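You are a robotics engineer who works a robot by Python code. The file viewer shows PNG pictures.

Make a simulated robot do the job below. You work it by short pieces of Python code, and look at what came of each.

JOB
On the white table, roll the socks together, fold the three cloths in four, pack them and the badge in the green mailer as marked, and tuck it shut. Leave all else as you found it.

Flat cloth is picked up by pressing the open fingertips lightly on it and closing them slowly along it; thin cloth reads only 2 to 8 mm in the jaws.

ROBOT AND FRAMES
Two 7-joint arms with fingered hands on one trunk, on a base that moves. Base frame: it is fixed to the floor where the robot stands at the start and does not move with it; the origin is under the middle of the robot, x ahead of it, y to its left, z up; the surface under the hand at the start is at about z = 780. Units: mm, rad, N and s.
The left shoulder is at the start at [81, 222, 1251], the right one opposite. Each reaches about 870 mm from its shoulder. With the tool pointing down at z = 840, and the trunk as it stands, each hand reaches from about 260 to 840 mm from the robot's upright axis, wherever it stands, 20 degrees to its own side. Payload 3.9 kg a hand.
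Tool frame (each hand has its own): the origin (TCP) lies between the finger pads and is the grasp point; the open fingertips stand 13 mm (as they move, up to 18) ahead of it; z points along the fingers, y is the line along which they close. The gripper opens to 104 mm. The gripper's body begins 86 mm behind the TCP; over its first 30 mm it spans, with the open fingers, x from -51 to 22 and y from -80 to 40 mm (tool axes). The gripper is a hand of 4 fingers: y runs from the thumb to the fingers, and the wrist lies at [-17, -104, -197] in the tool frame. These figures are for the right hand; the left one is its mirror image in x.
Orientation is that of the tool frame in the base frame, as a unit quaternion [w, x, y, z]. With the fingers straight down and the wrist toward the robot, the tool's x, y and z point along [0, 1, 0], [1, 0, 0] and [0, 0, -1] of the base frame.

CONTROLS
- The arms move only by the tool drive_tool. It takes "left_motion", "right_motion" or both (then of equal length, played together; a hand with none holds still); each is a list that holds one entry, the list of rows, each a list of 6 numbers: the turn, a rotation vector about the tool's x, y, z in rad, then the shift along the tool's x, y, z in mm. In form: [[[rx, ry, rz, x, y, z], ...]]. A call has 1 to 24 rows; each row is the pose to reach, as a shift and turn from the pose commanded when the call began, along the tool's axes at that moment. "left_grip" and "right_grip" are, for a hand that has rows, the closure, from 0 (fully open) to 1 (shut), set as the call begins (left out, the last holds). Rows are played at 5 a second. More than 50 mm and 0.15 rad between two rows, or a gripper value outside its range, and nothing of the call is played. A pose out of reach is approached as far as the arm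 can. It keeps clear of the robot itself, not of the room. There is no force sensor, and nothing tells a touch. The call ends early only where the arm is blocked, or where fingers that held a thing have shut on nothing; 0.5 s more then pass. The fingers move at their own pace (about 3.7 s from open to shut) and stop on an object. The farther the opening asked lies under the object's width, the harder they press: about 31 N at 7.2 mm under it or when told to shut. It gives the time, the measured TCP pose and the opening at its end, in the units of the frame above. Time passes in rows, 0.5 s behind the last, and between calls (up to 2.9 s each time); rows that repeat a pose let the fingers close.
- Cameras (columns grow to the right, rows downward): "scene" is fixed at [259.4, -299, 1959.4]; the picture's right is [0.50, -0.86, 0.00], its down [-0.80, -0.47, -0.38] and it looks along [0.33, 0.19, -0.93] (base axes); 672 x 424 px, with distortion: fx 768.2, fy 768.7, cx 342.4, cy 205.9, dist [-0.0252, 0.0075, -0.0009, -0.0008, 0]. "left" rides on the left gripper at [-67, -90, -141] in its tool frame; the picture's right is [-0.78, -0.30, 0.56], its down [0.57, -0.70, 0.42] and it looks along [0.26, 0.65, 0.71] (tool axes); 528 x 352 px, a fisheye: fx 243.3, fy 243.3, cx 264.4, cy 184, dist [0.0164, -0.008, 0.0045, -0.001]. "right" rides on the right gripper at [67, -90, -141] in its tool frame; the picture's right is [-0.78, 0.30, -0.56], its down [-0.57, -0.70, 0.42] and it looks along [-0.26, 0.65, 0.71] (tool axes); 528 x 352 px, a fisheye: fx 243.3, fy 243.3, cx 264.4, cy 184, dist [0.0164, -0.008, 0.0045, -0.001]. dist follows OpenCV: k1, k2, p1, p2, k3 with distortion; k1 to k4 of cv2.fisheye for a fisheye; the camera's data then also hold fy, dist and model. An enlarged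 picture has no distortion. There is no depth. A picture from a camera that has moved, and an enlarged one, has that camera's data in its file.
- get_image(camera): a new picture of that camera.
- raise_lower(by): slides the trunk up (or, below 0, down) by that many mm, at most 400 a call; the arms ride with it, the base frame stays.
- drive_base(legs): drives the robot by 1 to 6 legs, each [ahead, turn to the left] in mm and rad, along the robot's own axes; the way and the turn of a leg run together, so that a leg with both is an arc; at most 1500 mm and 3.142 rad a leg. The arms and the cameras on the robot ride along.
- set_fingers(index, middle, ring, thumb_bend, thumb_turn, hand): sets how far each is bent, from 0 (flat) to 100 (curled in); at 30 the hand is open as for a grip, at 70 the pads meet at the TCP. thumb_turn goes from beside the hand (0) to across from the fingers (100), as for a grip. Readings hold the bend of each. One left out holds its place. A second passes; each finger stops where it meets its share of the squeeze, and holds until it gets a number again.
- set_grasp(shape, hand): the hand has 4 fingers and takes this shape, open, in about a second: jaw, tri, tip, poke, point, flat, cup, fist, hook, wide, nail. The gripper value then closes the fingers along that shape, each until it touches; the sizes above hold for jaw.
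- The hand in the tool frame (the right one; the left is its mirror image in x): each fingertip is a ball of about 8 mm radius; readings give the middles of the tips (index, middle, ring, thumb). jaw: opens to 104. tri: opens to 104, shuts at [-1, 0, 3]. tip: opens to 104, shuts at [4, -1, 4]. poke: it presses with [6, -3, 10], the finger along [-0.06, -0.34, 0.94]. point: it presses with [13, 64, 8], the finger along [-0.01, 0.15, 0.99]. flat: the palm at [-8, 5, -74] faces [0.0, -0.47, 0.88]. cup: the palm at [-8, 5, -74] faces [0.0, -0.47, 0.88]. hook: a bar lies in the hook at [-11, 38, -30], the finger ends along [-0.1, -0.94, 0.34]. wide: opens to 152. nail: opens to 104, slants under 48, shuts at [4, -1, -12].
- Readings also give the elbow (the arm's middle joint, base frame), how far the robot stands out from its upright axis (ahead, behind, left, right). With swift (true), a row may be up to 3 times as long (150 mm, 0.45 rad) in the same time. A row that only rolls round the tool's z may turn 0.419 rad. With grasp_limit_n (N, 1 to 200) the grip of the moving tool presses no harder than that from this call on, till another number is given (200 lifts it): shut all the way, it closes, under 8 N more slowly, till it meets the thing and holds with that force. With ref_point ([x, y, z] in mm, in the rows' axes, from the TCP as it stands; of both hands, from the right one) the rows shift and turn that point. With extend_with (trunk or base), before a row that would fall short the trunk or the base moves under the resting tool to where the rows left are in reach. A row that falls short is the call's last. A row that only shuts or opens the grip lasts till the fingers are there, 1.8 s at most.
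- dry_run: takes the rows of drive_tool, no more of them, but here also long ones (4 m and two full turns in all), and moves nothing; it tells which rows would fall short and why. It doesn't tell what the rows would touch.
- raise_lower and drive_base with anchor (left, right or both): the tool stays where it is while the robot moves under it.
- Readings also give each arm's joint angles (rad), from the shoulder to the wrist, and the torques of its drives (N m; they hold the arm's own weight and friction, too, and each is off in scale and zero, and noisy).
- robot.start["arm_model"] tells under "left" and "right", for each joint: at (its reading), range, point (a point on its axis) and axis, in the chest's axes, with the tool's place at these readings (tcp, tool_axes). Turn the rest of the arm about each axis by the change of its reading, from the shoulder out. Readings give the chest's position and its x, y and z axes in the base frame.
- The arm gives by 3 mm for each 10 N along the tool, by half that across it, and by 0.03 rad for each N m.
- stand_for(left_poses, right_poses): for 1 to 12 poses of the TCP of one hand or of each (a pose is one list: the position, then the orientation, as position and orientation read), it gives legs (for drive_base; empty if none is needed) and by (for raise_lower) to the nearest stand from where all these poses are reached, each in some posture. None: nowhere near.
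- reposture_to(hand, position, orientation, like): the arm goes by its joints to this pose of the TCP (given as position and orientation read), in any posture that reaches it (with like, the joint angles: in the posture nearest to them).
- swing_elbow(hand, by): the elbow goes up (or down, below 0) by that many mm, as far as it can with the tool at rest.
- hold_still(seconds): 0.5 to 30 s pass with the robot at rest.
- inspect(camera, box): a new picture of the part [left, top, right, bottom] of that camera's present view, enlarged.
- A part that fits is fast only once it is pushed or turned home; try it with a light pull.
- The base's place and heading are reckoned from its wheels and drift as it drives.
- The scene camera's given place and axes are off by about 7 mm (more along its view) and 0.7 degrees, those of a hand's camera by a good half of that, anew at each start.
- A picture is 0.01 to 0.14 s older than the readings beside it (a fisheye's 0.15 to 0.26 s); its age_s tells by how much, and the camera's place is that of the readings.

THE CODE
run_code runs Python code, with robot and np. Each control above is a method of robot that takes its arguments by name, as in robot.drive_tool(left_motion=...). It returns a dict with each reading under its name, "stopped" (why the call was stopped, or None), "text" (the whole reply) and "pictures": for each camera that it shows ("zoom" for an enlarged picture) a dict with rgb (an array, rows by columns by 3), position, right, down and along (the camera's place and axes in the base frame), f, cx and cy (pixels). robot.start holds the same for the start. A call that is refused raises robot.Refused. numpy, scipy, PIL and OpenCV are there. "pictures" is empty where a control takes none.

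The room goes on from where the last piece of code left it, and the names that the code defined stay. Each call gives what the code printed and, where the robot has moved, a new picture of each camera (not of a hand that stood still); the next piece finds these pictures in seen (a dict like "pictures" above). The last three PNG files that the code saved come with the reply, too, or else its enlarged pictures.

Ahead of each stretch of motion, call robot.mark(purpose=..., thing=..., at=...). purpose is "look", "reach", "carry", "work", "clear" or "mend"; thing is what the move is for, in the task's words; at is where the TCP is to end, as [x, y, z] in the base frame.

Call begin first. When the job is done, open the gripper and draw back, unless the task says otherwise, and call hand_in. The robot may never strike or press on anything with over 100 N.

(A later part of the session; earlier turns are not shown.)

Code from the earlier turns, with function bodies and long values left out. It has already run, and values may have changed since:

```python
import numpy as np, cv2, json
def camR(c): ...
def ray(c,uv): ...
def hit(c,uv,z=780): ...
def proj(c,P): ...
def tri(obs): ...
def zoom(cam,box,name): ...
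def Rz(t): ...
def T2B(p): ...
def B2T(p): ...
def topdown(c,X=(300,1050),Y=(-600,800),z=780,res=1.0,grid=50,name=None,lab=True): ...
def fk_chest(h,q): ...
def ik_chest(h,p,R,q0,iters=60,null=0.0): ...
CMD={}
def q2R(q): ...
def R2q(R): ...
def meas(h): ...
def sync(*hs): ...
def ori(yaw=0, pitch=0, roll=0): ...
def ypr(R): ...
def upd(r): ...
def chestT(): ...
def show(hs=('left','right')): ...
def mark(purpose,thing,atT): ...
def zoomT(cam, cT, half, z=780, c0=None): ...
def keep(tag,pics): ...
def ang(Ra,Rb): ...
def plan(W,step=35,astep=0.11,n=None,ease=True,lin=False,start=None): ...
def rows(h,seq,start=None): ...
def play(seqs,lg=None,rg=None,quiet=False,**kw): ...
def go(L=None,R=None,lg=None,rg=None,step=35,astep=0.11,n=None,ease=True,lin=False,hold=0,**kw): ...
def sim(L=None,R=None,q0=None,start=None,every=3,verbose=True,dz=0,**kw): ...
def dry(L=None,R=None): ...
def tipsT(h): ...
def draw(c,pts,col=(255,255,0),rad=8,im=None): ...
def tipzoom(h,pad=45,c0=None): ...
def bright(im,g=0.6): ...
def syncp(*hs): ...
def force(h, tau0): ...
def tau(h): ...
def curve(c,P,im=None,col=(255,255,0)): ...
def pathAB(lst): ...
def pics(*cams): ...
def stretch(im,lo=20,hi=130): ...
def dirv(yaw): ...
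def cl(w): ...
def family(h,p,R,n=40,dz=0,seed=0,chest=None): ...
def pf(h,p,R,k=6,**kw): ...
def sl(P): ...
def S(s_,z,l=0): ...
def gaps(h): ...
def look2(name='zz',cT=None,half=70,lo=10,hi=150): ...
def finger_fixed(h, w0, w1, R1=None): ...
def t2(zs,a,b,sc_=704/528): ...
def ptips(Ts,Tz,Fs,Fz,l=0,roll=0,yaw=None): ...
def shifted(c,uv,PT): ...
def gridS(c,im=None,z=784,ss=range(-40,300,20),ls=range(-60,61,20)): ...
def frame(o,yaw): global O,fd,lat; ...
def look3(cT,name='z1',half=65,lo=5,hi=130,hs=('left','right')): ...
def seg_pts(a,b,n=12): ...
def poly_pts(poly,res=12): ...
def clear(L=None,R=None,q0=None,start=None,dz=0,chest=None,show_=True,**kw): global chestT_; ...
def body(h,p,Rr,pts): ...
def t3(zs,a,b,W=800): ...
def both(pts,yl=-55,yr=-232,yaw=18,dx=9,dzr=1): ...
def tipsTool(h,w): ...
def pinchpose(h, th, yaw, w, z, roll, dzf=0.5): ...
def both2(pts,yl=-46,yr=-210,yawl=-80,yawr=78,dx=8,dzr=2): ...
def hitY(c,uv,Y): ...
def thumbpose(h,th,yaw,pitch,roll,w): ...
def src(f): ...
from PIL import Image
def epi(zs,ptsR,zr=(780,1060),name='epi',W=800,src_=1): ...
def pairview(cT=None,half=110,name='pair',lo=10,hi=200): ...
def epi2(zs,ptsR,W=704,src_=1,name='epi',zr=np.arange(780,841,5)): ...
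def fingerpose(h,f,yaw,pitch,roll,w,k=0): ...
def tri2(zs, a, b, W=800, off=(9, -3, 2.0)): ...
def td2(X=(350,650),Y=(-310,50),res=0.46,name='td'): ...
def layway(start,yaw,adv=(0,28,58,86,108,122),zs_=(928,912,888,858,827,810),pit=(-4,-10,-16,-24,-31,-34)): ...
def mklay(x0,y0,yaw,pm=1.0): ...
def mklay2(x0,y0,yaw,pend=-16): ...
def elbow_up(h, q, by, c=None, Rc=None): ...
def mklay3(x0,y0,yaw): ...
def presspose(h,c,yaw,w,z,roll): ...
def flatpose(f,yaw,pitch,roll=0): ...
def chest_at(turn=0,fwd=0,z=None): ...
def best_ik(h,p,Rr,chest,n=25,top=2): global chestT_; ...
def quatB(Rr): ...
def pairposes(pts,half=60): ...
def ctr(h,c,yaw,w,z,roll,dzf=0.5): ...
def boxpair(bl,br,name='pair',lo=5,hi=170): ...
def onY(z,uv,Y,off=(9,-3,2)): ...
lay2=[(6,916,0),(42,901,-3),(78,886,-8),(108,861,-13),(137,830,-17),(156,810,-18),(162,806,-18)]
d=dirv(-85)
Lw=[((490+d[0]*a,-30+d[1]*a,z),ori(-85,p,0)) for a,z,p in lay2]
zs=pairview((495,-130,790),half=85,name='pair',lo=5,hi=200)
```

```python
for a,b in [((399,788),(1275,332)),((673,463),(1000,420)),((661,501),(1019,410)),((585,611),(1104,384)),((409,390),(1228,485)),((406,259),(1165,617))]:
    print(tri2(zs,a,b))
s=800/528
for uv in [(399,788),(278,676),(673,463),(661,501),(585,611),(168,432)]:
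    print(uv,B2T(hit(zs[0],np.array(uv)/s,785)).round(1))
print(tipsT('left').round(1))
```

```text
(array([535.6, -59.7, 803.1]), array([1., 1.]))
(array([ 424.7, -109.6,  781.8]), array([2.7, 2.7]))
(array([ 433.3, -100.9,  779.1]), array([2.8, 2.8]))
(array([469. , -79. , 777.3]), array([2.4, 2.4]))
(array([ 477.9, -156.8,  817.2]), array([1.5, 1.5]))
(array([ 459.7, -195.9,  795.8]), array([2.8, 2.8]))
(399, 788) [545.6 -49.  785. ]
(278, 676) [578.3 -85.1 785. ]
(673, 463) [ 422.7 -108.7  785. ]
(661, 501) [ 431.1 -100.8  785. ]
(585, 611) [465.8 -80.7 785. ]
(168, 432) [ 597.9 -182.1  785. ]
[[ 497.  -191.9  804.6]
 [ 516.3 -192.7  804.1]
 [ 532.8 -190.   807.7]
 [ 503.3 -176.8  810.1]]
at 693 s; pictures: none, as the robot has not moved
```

```python
tl=tipsT('left')[3]-(meas('left')[0]-CMD['left'][0]); print(tl)
d=dirv(-85)
Lw=[thumbpose('left',(tl[0]+d[0]*a,tl[1]+d[1]*a,z),-85,p,0,24) for a,z,p in[(0,810,-16),(11,807,-11),(24,804,-5),(33,813,0)]]
Lw+=[((505,-190,860),ori(-80,2,0)),((495,-130,885),ori(-62,4,0))]
r=clear(L=Lw,step=14)
mark('clear','red cloth',Lw[-1][0])
go(L=[Lw[0]],n=1,hold=4,lg=cl(24),quiet=True)
go(L=Lw[1:4],step=14,quiet=True)
go(L=Lw[4:])
td2(X=(380,640),Y=(-260,40),res=0.42,name='td')
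zs=pairview((500,-130,790),half=90,name='pair',lo=5,hi=200)
```

```text
[ 503.2 -175.7  808.3]
left n 13 ikerr 0.0 margin 0.43 (2, 0) {'lid': (90, 'elbow', 8), 'walls': (213, 'fore1', 12), 'cab': (290, 'elbow', 12)} q [0.64, 0.65, -1.52, 1.76, 0.23, -0.54, 0.69] elb [ 341.3  286.3 1201. ]
arms (82, 'fing', 'fing', 3)
left p [ 496.1 -130.4  886.5] ypr [-62.2   4.4  -0.1] w 24.0 dcmd [ 1.1 -0.4  1.5] elb [ 334.4  287.7 1194.9] q [0.61, 0.65, -1.48, 1.76, 0.26, -0.55, 0.63]
chest [  80.9  -63.4 1390.5] head -1.4 t 696.8 stopped None
at 697 s; pictures: scene, left, td.png, pair.png
```

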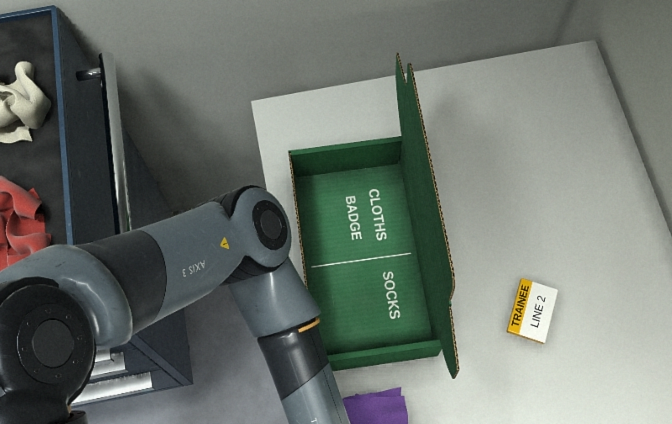

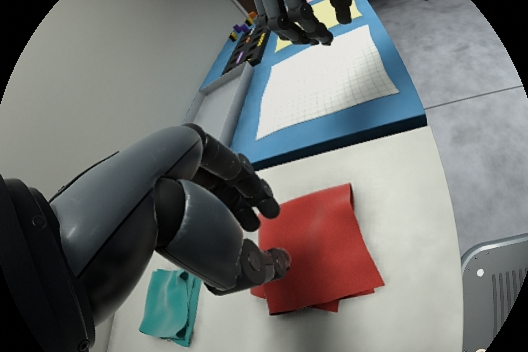

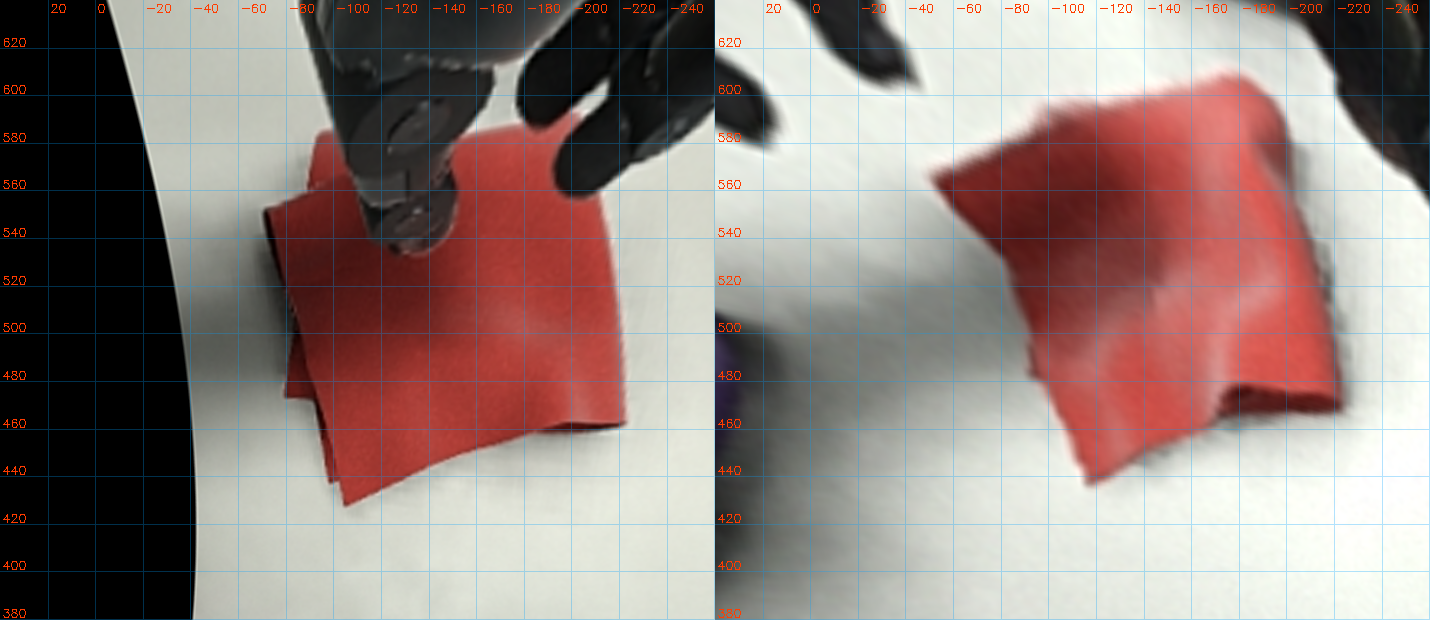

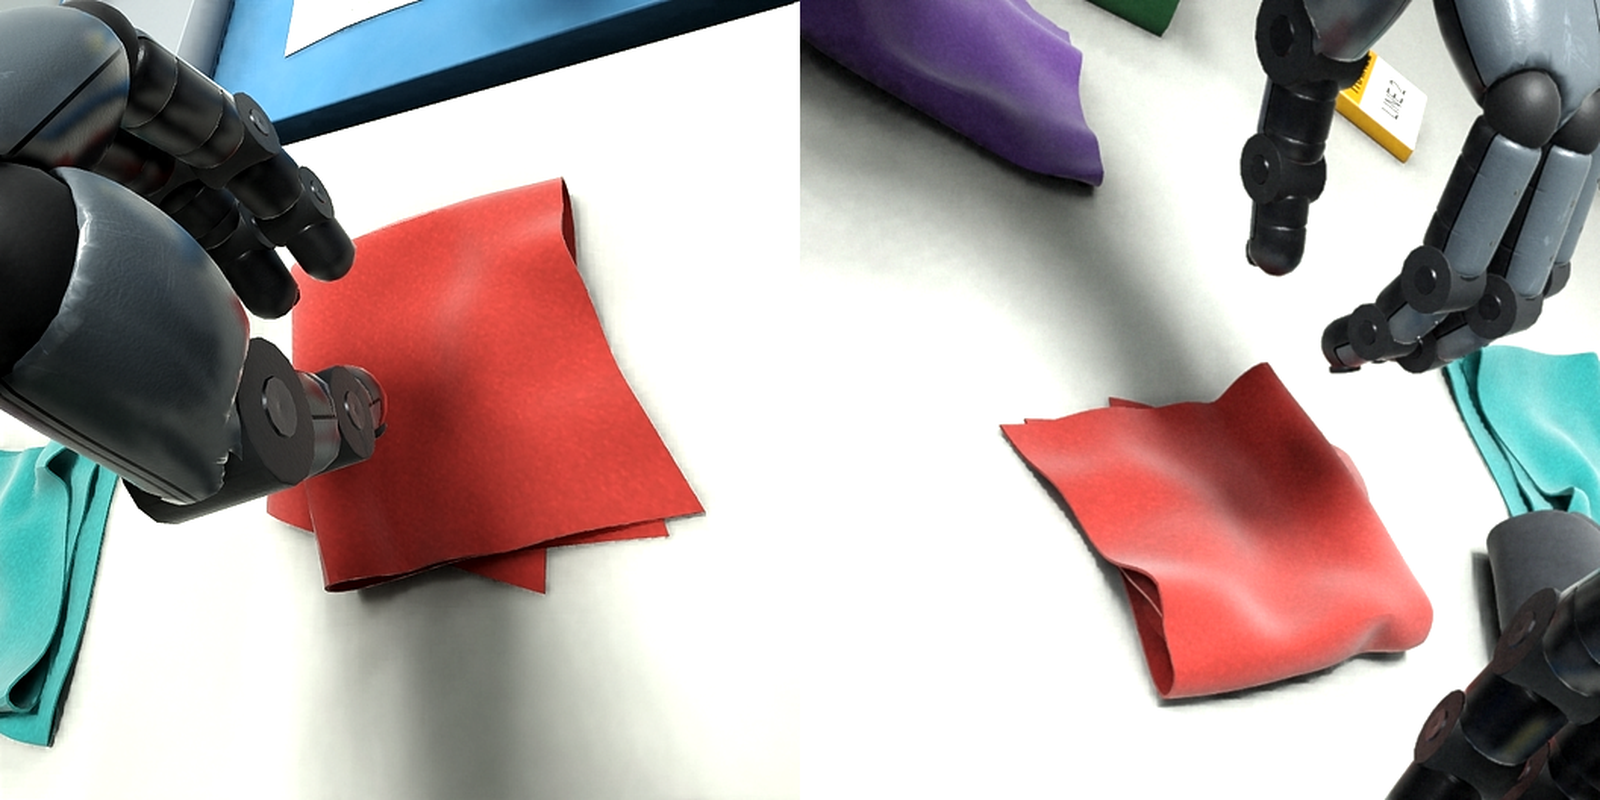

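```python
for a,b in [((326,589),(1268,363)),((705,514),(1001,426)),((668,535),(1025,419)),((545,592),(1110,399)),((563,179),(1170,697))]:
    print(tri2(zs,a,b))
P=pics('left','right')
a=zoomT('left',(530,-85,786),45,z=792,c0=P['left']); b=zoomT('right',(539,-88,786),45,z=792,c0=P['right'])
Image.fromarray(np.hstack([stretch(z['rgb'],5,200) for z in (a,b)])).resize((1600,800),Image.LANCZOS).save('z1.png'); zs2=[a,b]
```

```text
(array([539.9, -70.8, 802. ]), array([1., 1.]))
(array([ 430.2, -105.5,  774.9]), array([2.1, 2.1]))
(array([440.6, -99.1, 773.8]), array([1.8, 1.8]))
(array([478. , -79.9, 773.4]), array([1.9, 1.9]))
(array([ 461.8, -221.4,  783.8]), array([0.9, 0.9]))
at 697 s; pictures: z1.png
```

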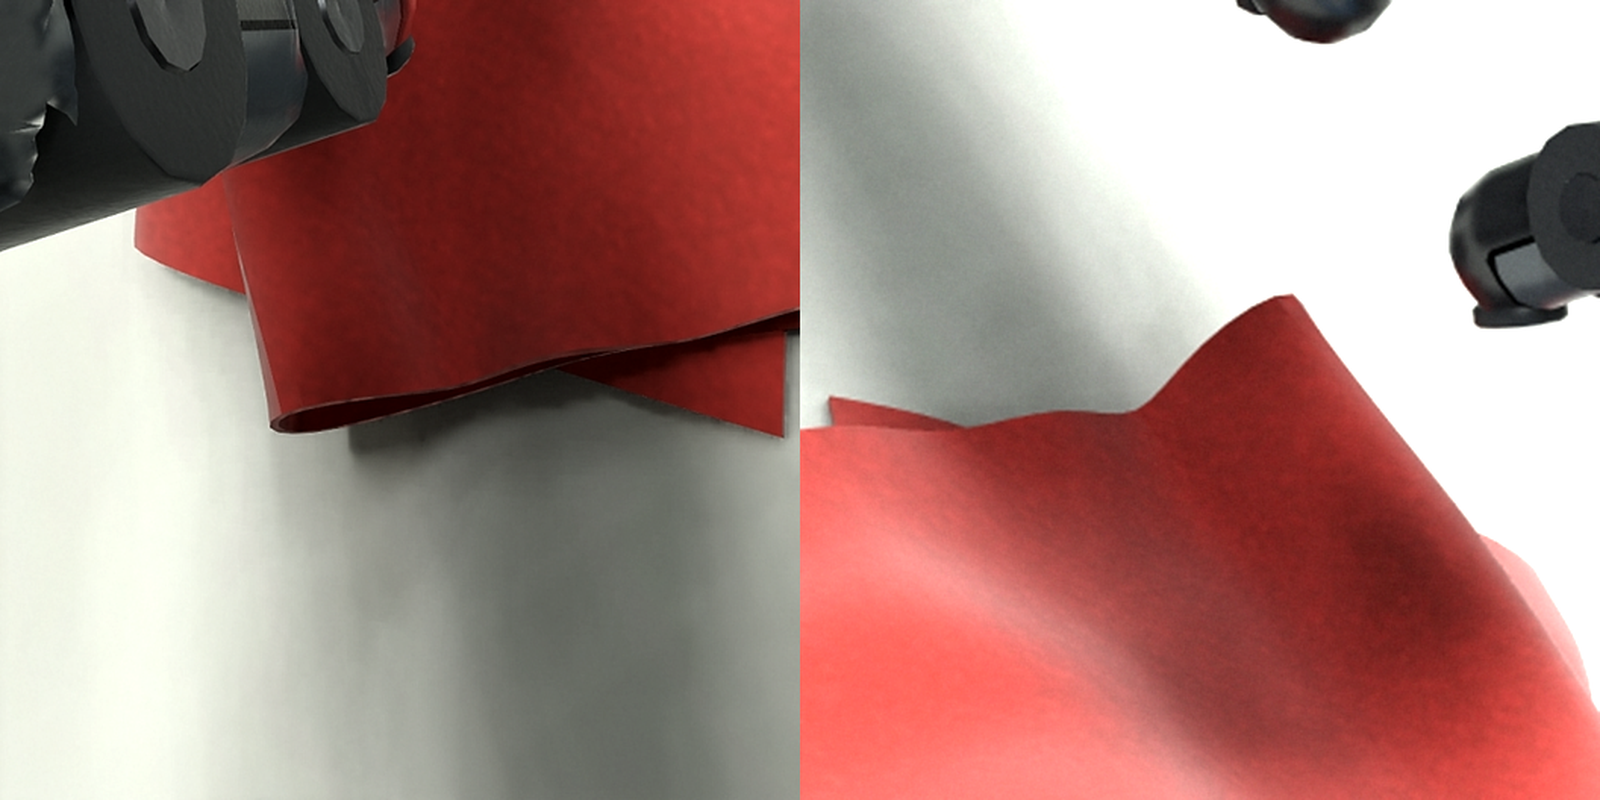

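```python
for a,b in [((275,425),(1290,296)),((783,436),(831,398)),((135,245),(1484,536)),((520,362),(1138,410))]:
    print(tri2(zs2,a,b,off=(9,-3,-4)))
def epiline(zs,a,zsq):
    out=[]
    for z in zsq:
        P_=B2T(hit(zs[0],np.array(a)/(800/528),z)); uv=proj(zs[1],T2B(P_+[9,-3,-4]))*(800/528)+[800,0]; out.append((z,P_[:2].round(),uv.round()))
    return out
for o in epiline(zs2,(135,245),(783,790,797,804)): print(o)
for o in epiline(zs2,(783,436),(779,783,790)): print(o)
for o in epiline(zs2,(235,200),(790,797,804,811)): print(o)
```

```text
(array([537.3, -71.2, 807.8]), array([2.4, 2.4]))
(array([476.7, -79.6, 779.7]), array([2.8, 2.8]))
(array([577.3, -92.8, 791.7]), array([0., 0.]))
(array([512.1, -84.5, 792.6]), array([6., 6.]))
(783, array([584., -94.]), array([1492.,  584.]))
(790, array([579., -93.]), array([1485.,  546.]))
(797, array([573., -92.]), array([1478.,  506.]))
(804, array([567., -92.]), array([1470.,  464.]))
(779, array([474., -79.]), array([787., 390.]))
(783, array([473., -79.]), array([788., 367.]))
(790, array([470., -79.]), array([790., 325.]))
(790, array([ 559., -101.]), array([1397.,  567.]))
(797, array([ 554., -100.]), array([1390.,  525.]))
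(804, array([549., -99.]), array([1384.,  482.]))
(811, array([544., -98.]), array([1377.,  437.]))
at 697 s; pictures: none, as the robot has not moved
```

```python
pL=ctr('left',(541,-92),10,30,798.0,0,0.0)
print(pL[0],ypr(pL[1])); print((tipsTool('left',30)@pL[1].T+pL[0]).round(1))
Lw=[((530,-100,860),ori(-15,2,0)),(pL[0]+[0,0,24],pL[1])]
r=clear(L=Lw+[pL])
mark('mend','red cloth',pL[0])
go(L=Lw,lg=cl(30))
zs=pairview((540,-90,800),half=45,name='pair',lo=5,hi=200)
```

```text
[541.3 -92.6 801.7] [10.   1.3  0. ]
[[565.2 -97.4 798.9]
 [562.1 -77.3 798. ]
 [557.4 -57.3 801.9]
 [518.4 -96.7 798. ]]
left n 14 ikerr 0.0 margin 0.54 (2, 13) {'lid': (127, 'fore2', 0), 'walls': (175, 'elbow', 13), 'cab': (193, 'elbow', 8)} q [0.23, 0.14, -1.13, 1.22, -0.44, -1.1, 1.59] elb [ 238.3  167.2 1111.2]
arms (99, 'cam', 'fing', 12)
left p [541.5 -93.1 827.1] ypr [10.   1.3 -0.1] w 28.9 dcmd [ 0.2 -0.5  1.4] elb [ 236.3  175.2 1111.2] q [0.22, 0.17, -1.12, 1.32, -0.43, -1.16, 1.54]
chest [  80.9  -63.1 1390.9] head -1.4 t 700.0 stopped None
at 700 s; pictures: scene, left, pair.png
```

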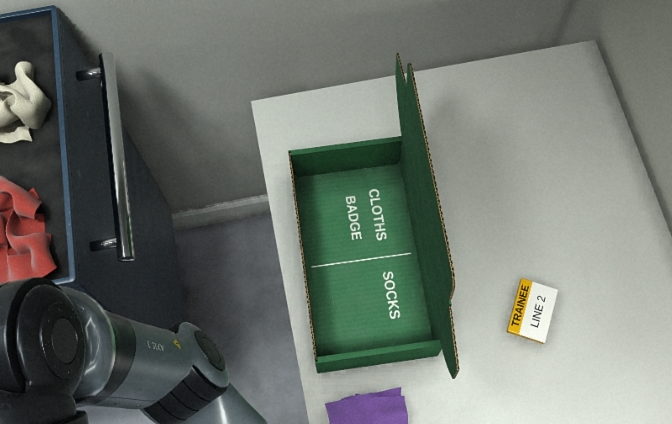

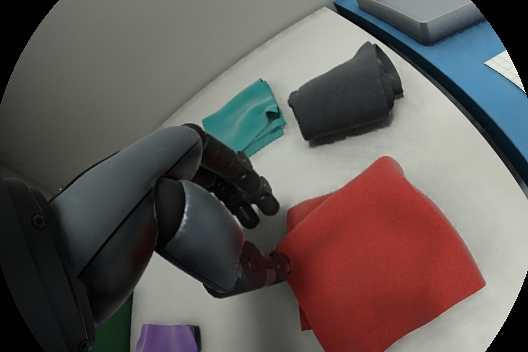

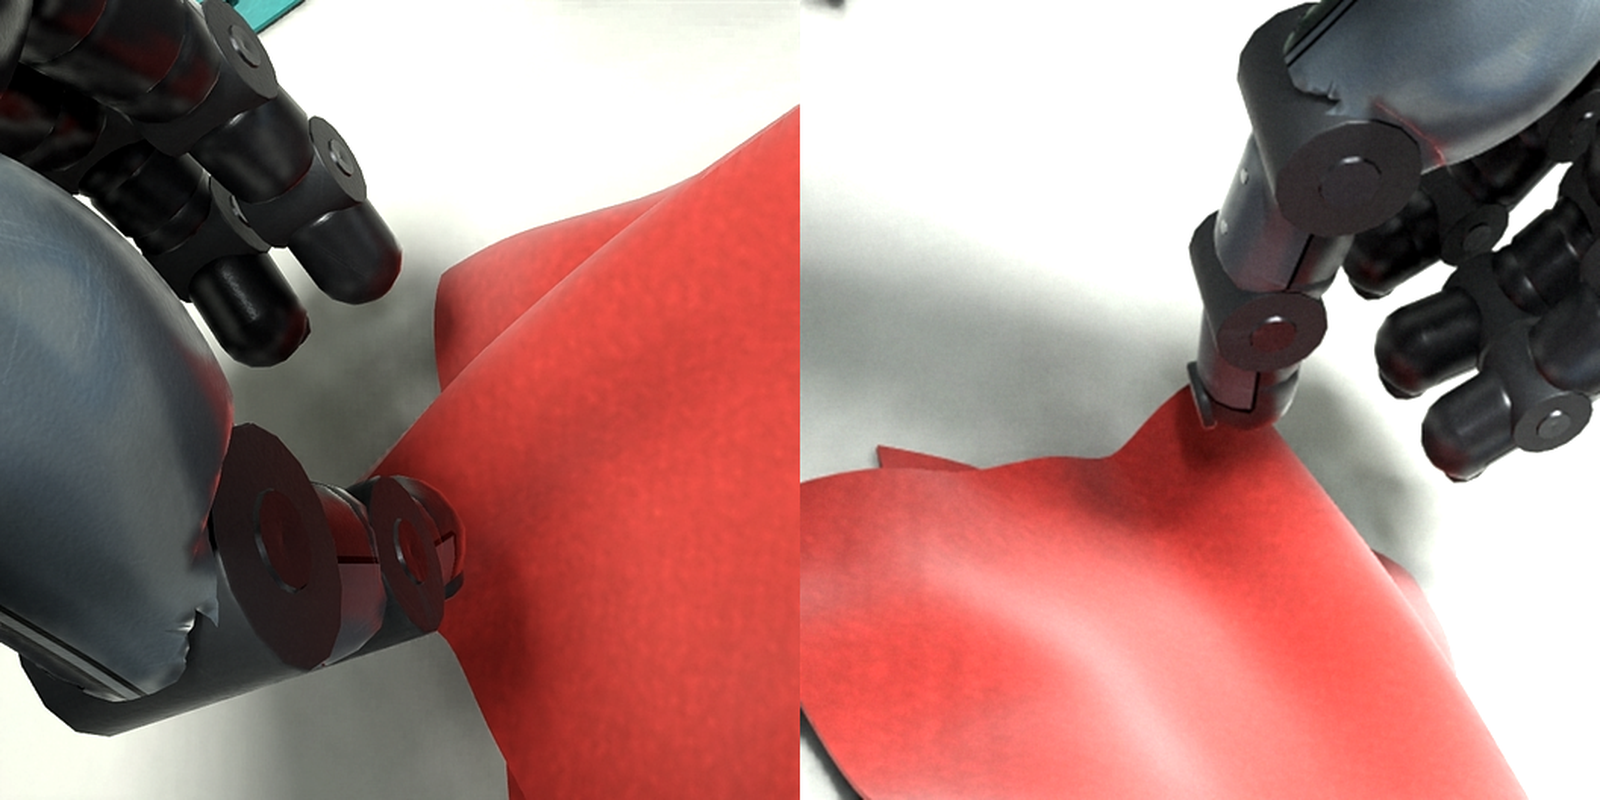

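```python
pL=ctr('left',(541,-90),10,30,798.0,0,0.0)
go(L=[pL],n=2)
zs=pairview((540,-90,800),half=45,name='pair',lo=5,hi=200)
```

```text
left p [541.7 -91.6 803.4] ypr [ 9.9  1.3 -0.1] w 28.9 dcmd [ 0.4 -1.   1.7] elb [ 237.3  169.  1111.3] q [0.23, 0.15, -1.13, 1.23, -0.44, -1.09, 1.59]
chest [  81.1  -63.4 1390.9] head -1.4 t 700.8 stopped None
at 701 s; pictures: scene, left, pair.png
```

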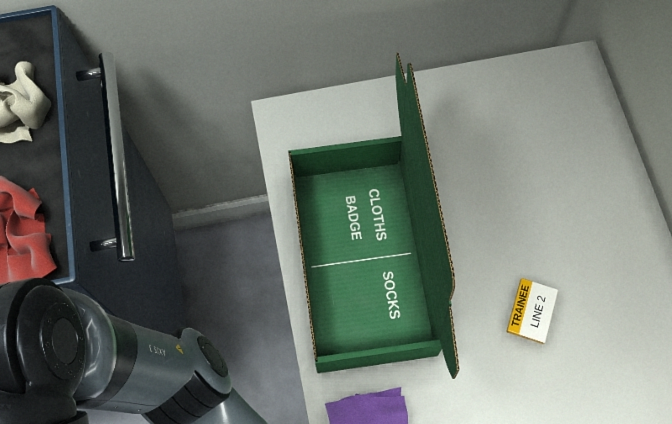

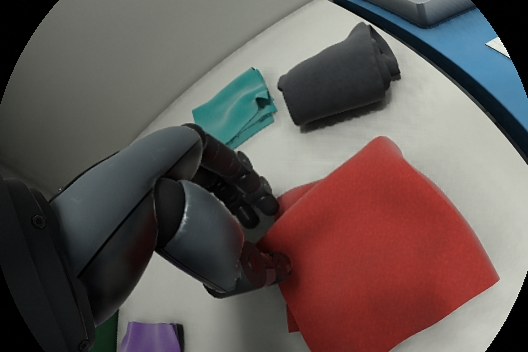

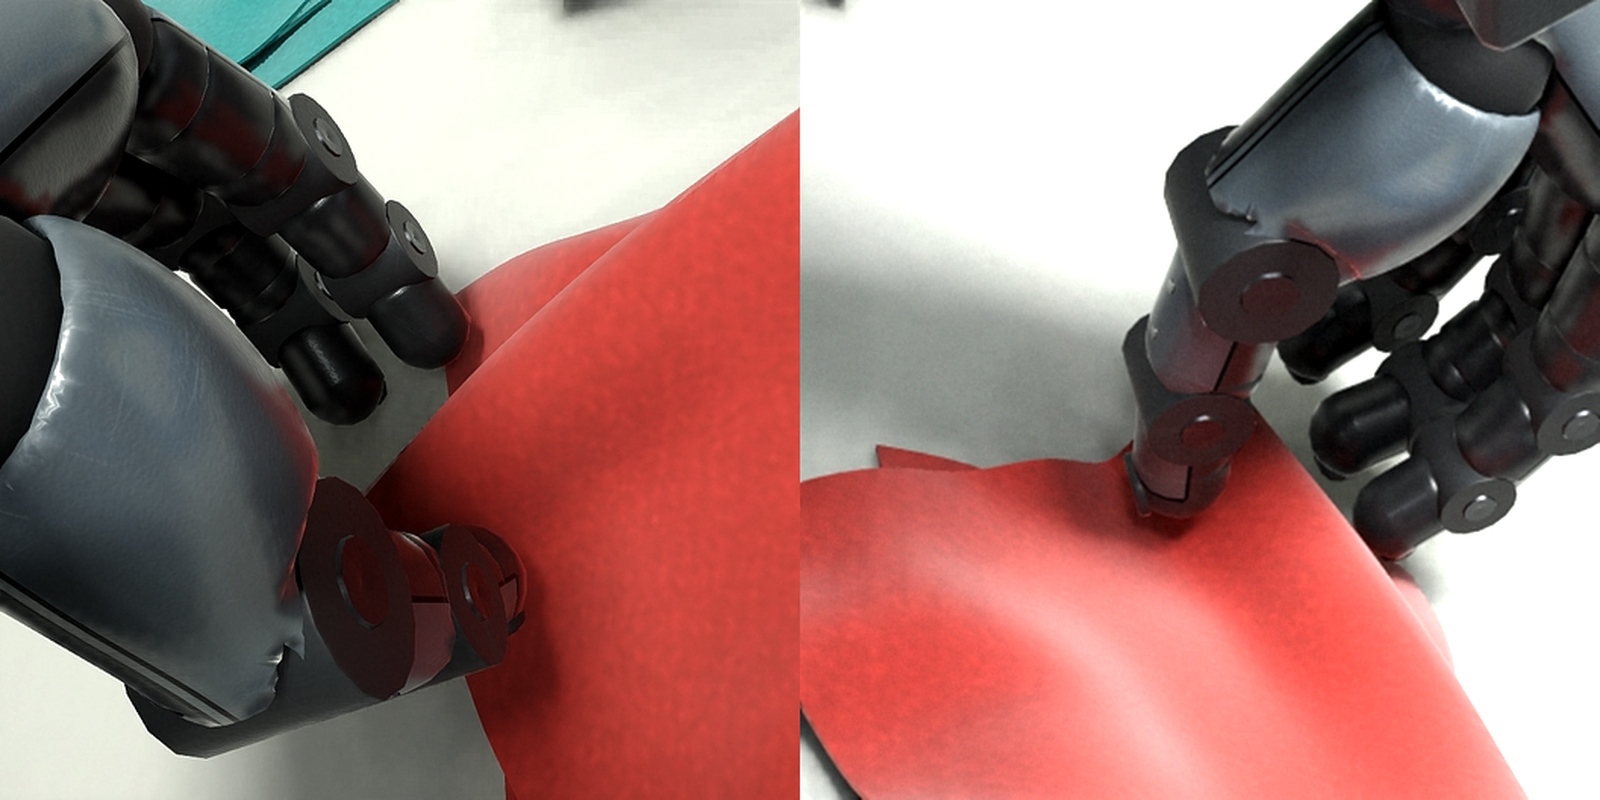

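```python
pL=ctr('left',(538,-89),10,30,795.0,0,0.0)
go(L=[pL],n=1,quiet=True)
mark('work','red cloth',pL[0])
go(L=[pL],n=1,hold=6,lg=1.0,grasp_limit_n=10)
print(gaps('left'))
zs=pairview((540,-90,800),half=45,name='pair',lo=5,hi=200)
```

```text
left p [538.8 -90.6 800.6] ypr [ 9.9  1.3 -0.1] w 0.0 dcmd [ 0.5 -1.   1.9] elb [ 235.3  169.6 1111. ] q [0.22, 0.15, -1.13, 1.22, -0.45, -1.09, 1.6]
chest [  81.   -63.3 1390.9] head -1.4 t 704.6 stopped None
[ 0.4  2.  15.3]
at 705 s; pictures: scene, left, pair.png
```

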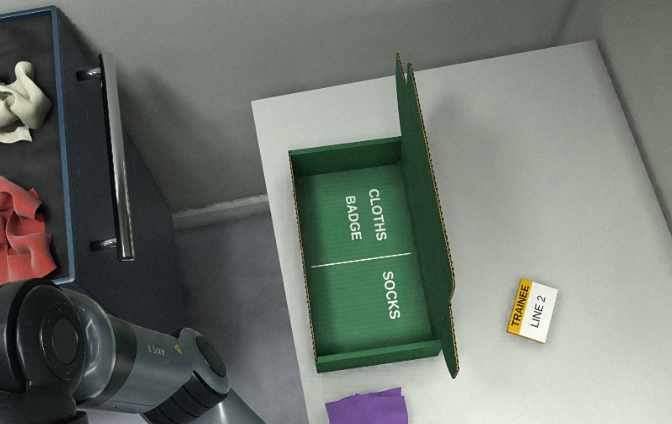

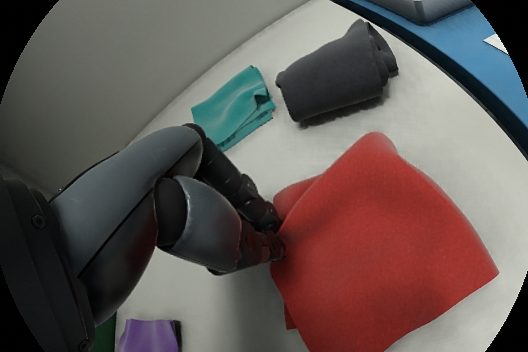

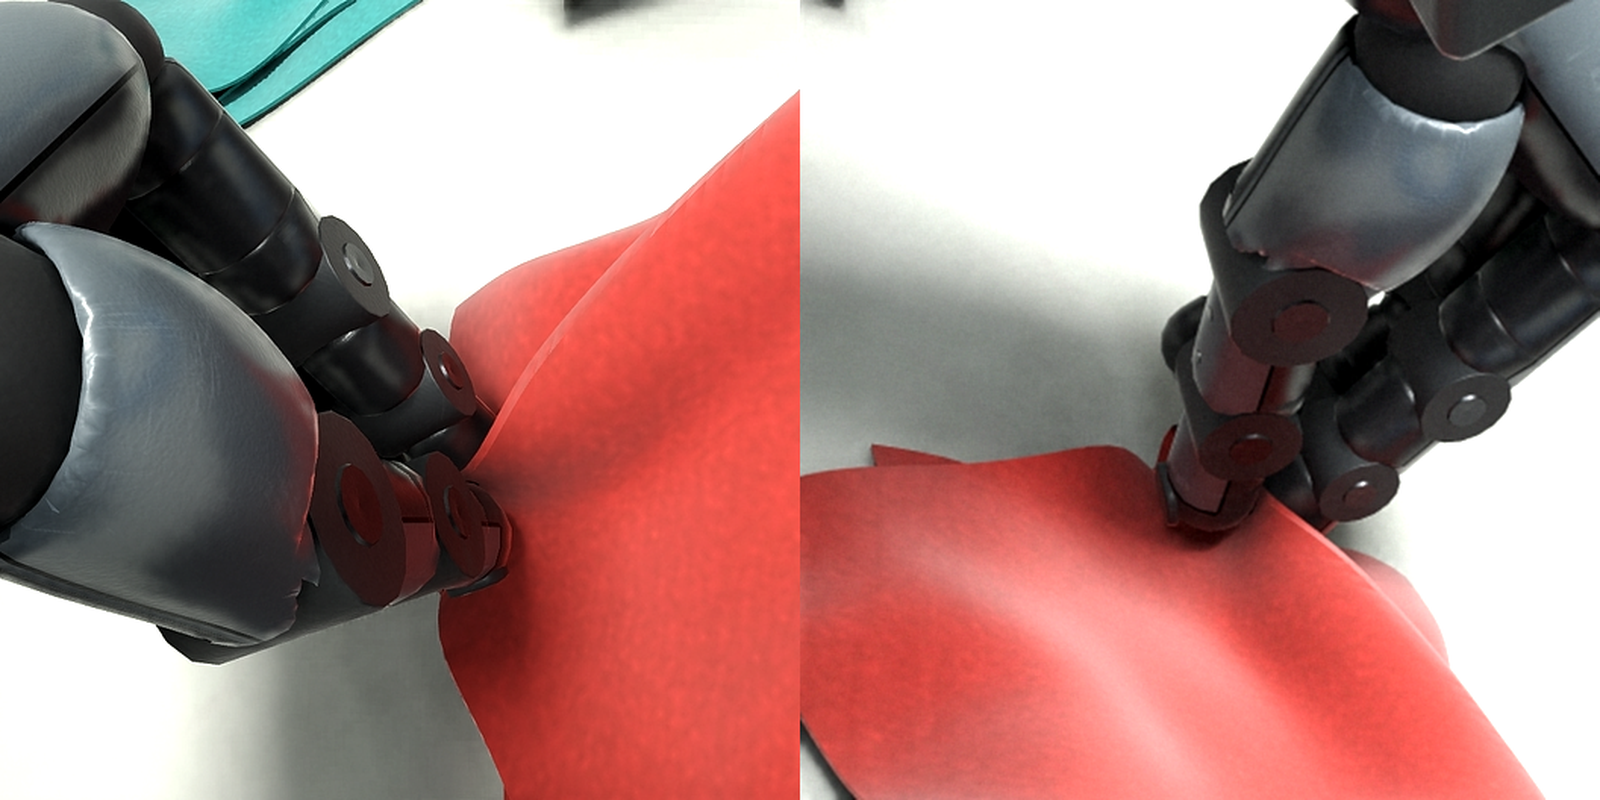

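```python
Lw=[((544,-93,826),ori(8,-2,0)),((566,-96,836),ori(-2,-6,0)),((582,-98,826),ori(-9,-10,0))]
r=clear(L=Lw,step=14)
mark('work','red cloth',Lw[-1][0])
go(L=Lw,step=14)
print(gaps('left'))
td2(X=(400,660),Y=(-260,0),res=0.36,name='td')
zs=pairview((520,-130,790),half=80,name='pair',lo=5,hi=200)
```

```text
left n 7 ikerr 0.1 margin 0.56 (2, 0) {'lid': (126, 'fore2', 6), 'walls': (176, 'elbow', 0), 'cab': (211, 'upper', 0)} q [0.4, 0.19, -1.06, 1.26, 0.04, -1.02, 1.05] elb [ 290.2  176.  1131.3]
arms (102, 'cam', 'fing', 1)
left p [582.6 -99.  827.7] ypr [-8.9 -9.9 -0.1] w 0.0 dcmd [ 0.6 -1.   1.7] elb [ 291.5  177.3 1132. ] q [0.41, 0.2, -1.07, 1.27, 0.04, -1.03, 1.06]
chest [  80.8  -63.4 1390.9] head -1.4 t 706.6 stopped None
[-0.3  1.7 15.3]
at 707 s; pictures: scene, left, td.png, pair.png
```

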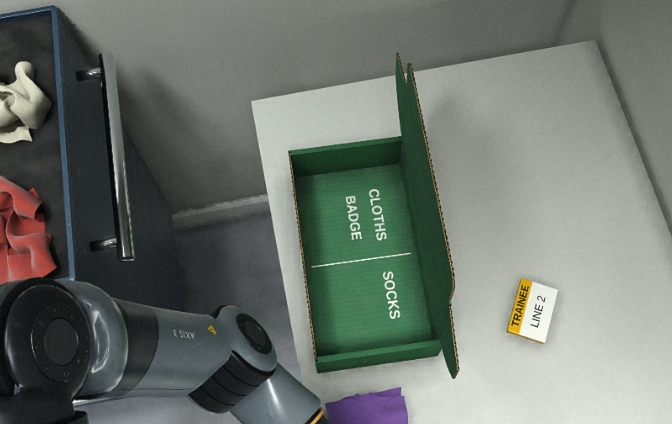

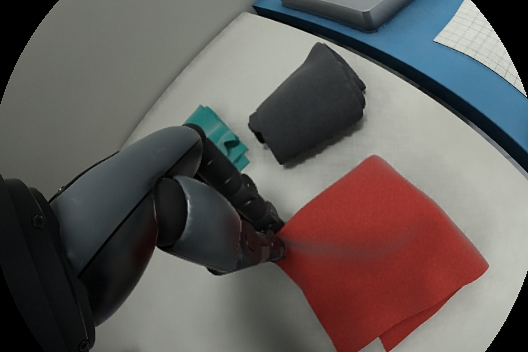

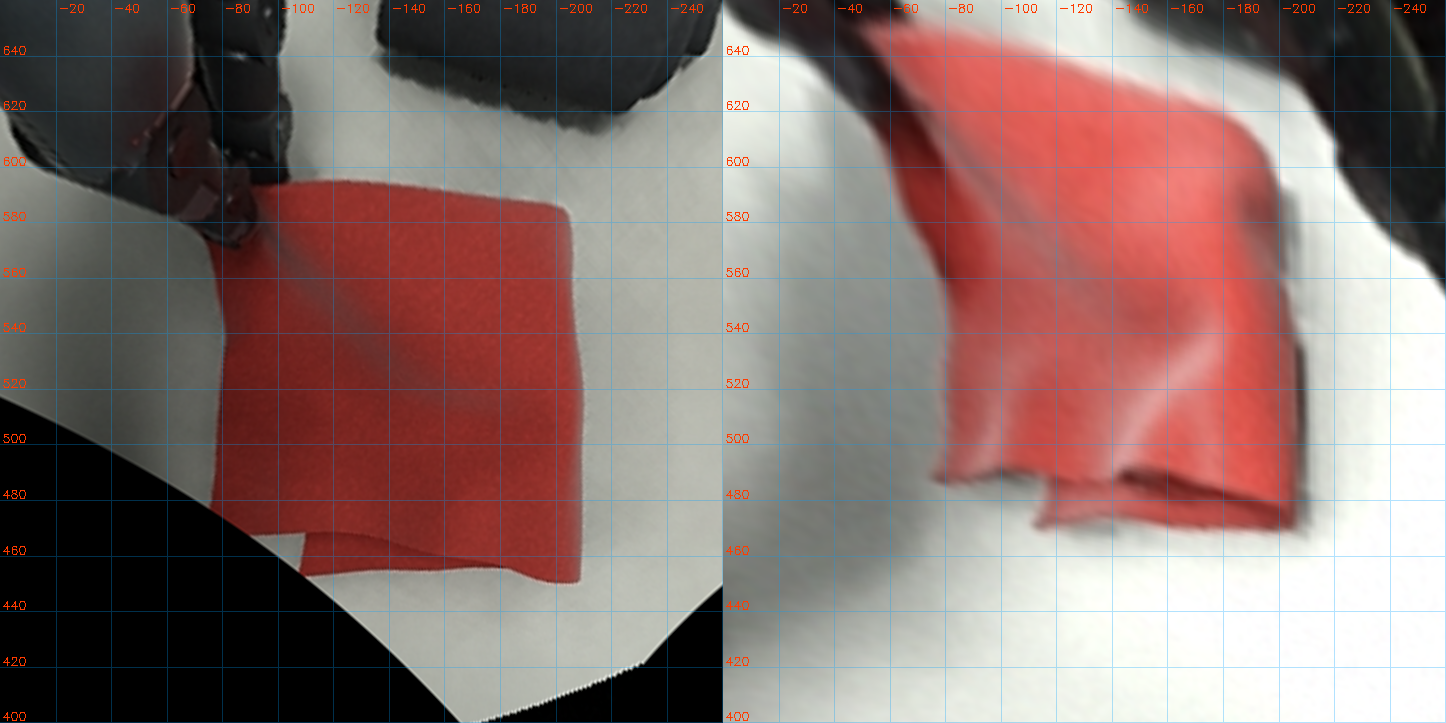

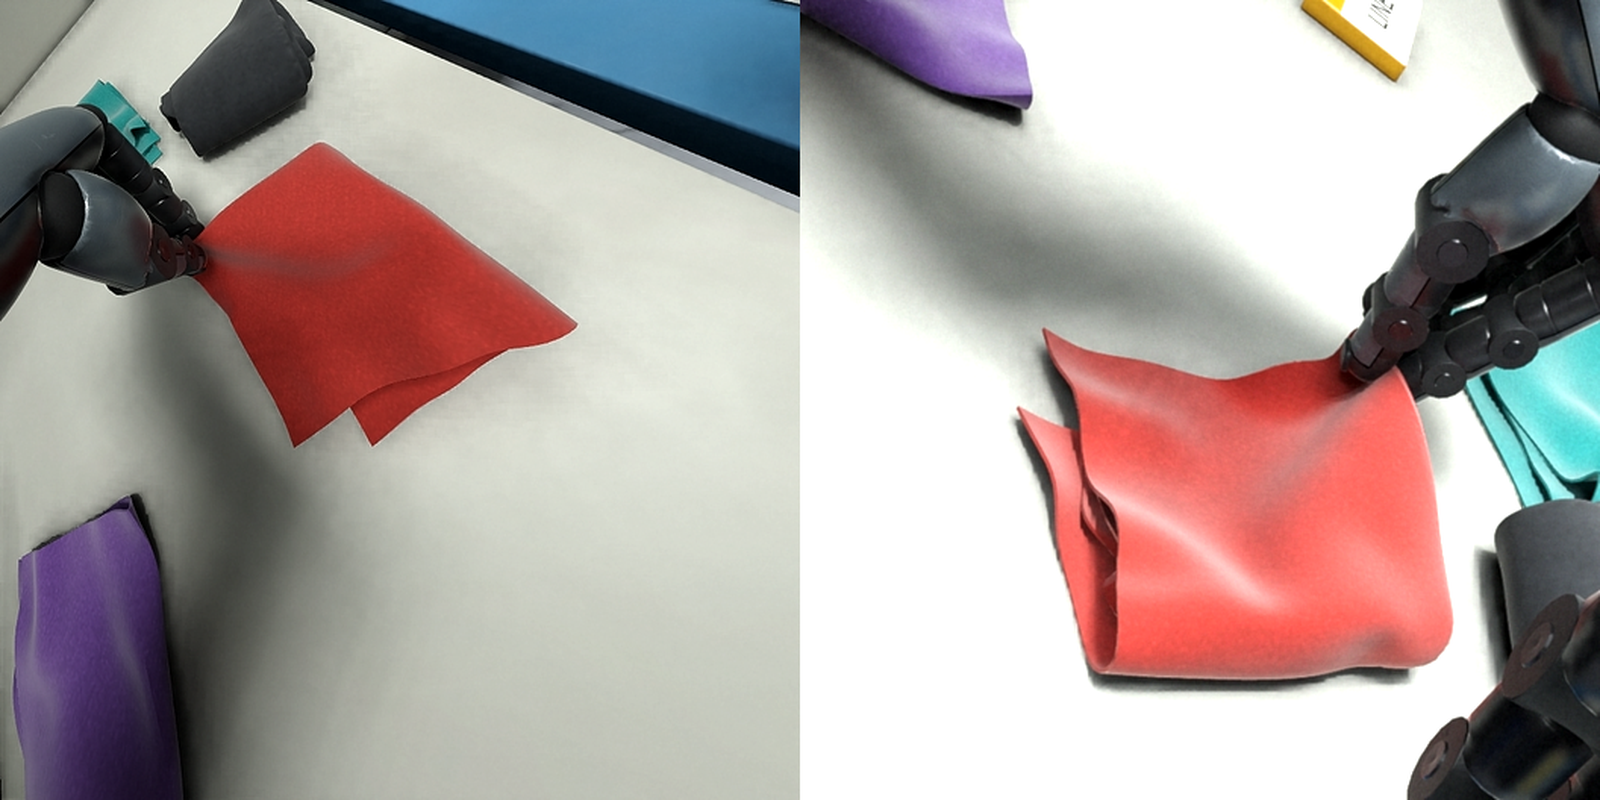

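```python
Lw=[((575,-101,812),ori(-6,-12,0)),((574,-102,803),ori(-5,-14,0))]
go(L=Lw,step=12,quiet=True)
tl=tipsT('left')[3]-(meas('left')[0]-CMD['left'][0]); print(tl)
Lw=[thumbpose('left',(tl[0]+a,tl[1],z),-5,p,0,18) for a,z,p in[(0,805,-14),(9,803,-9),(18,803,-4),(24,813,0)]]
mark('clear','red cloth',(560,-90,880))
go(L=[Lw[0]],n=1,hold=3,lg=cl(18),quiet=True)
go(L=Lw[1:]+[((590,-95,850),ori(-12,2,0)),((545,-70,885),ori(-30,4,0))],step=20)
td2(X=(400,660),Y=(-260,0),res=0.36,name='td')
zs=pairview((520,-130,790),half=80,name='pair',lo=5,hi=200)
```

```text
[ 562.7 -101.   801.9]
left p [545.  -70.5 886.3] ypr [-30.2   4.1   0.1] w 17.9 dcmd [-0.  -0.5  1.3] elb [ 264.9  286.2 1152.9] q [0.31, 0.58, -1.18, 1.73, -0.08, -0.8, 0.96]
chest [  81.3  -63.2 1391.7] head -1.4 t 711.6 stopped None
at 712 s; pictures: scene, left, td.png, pair.png
```

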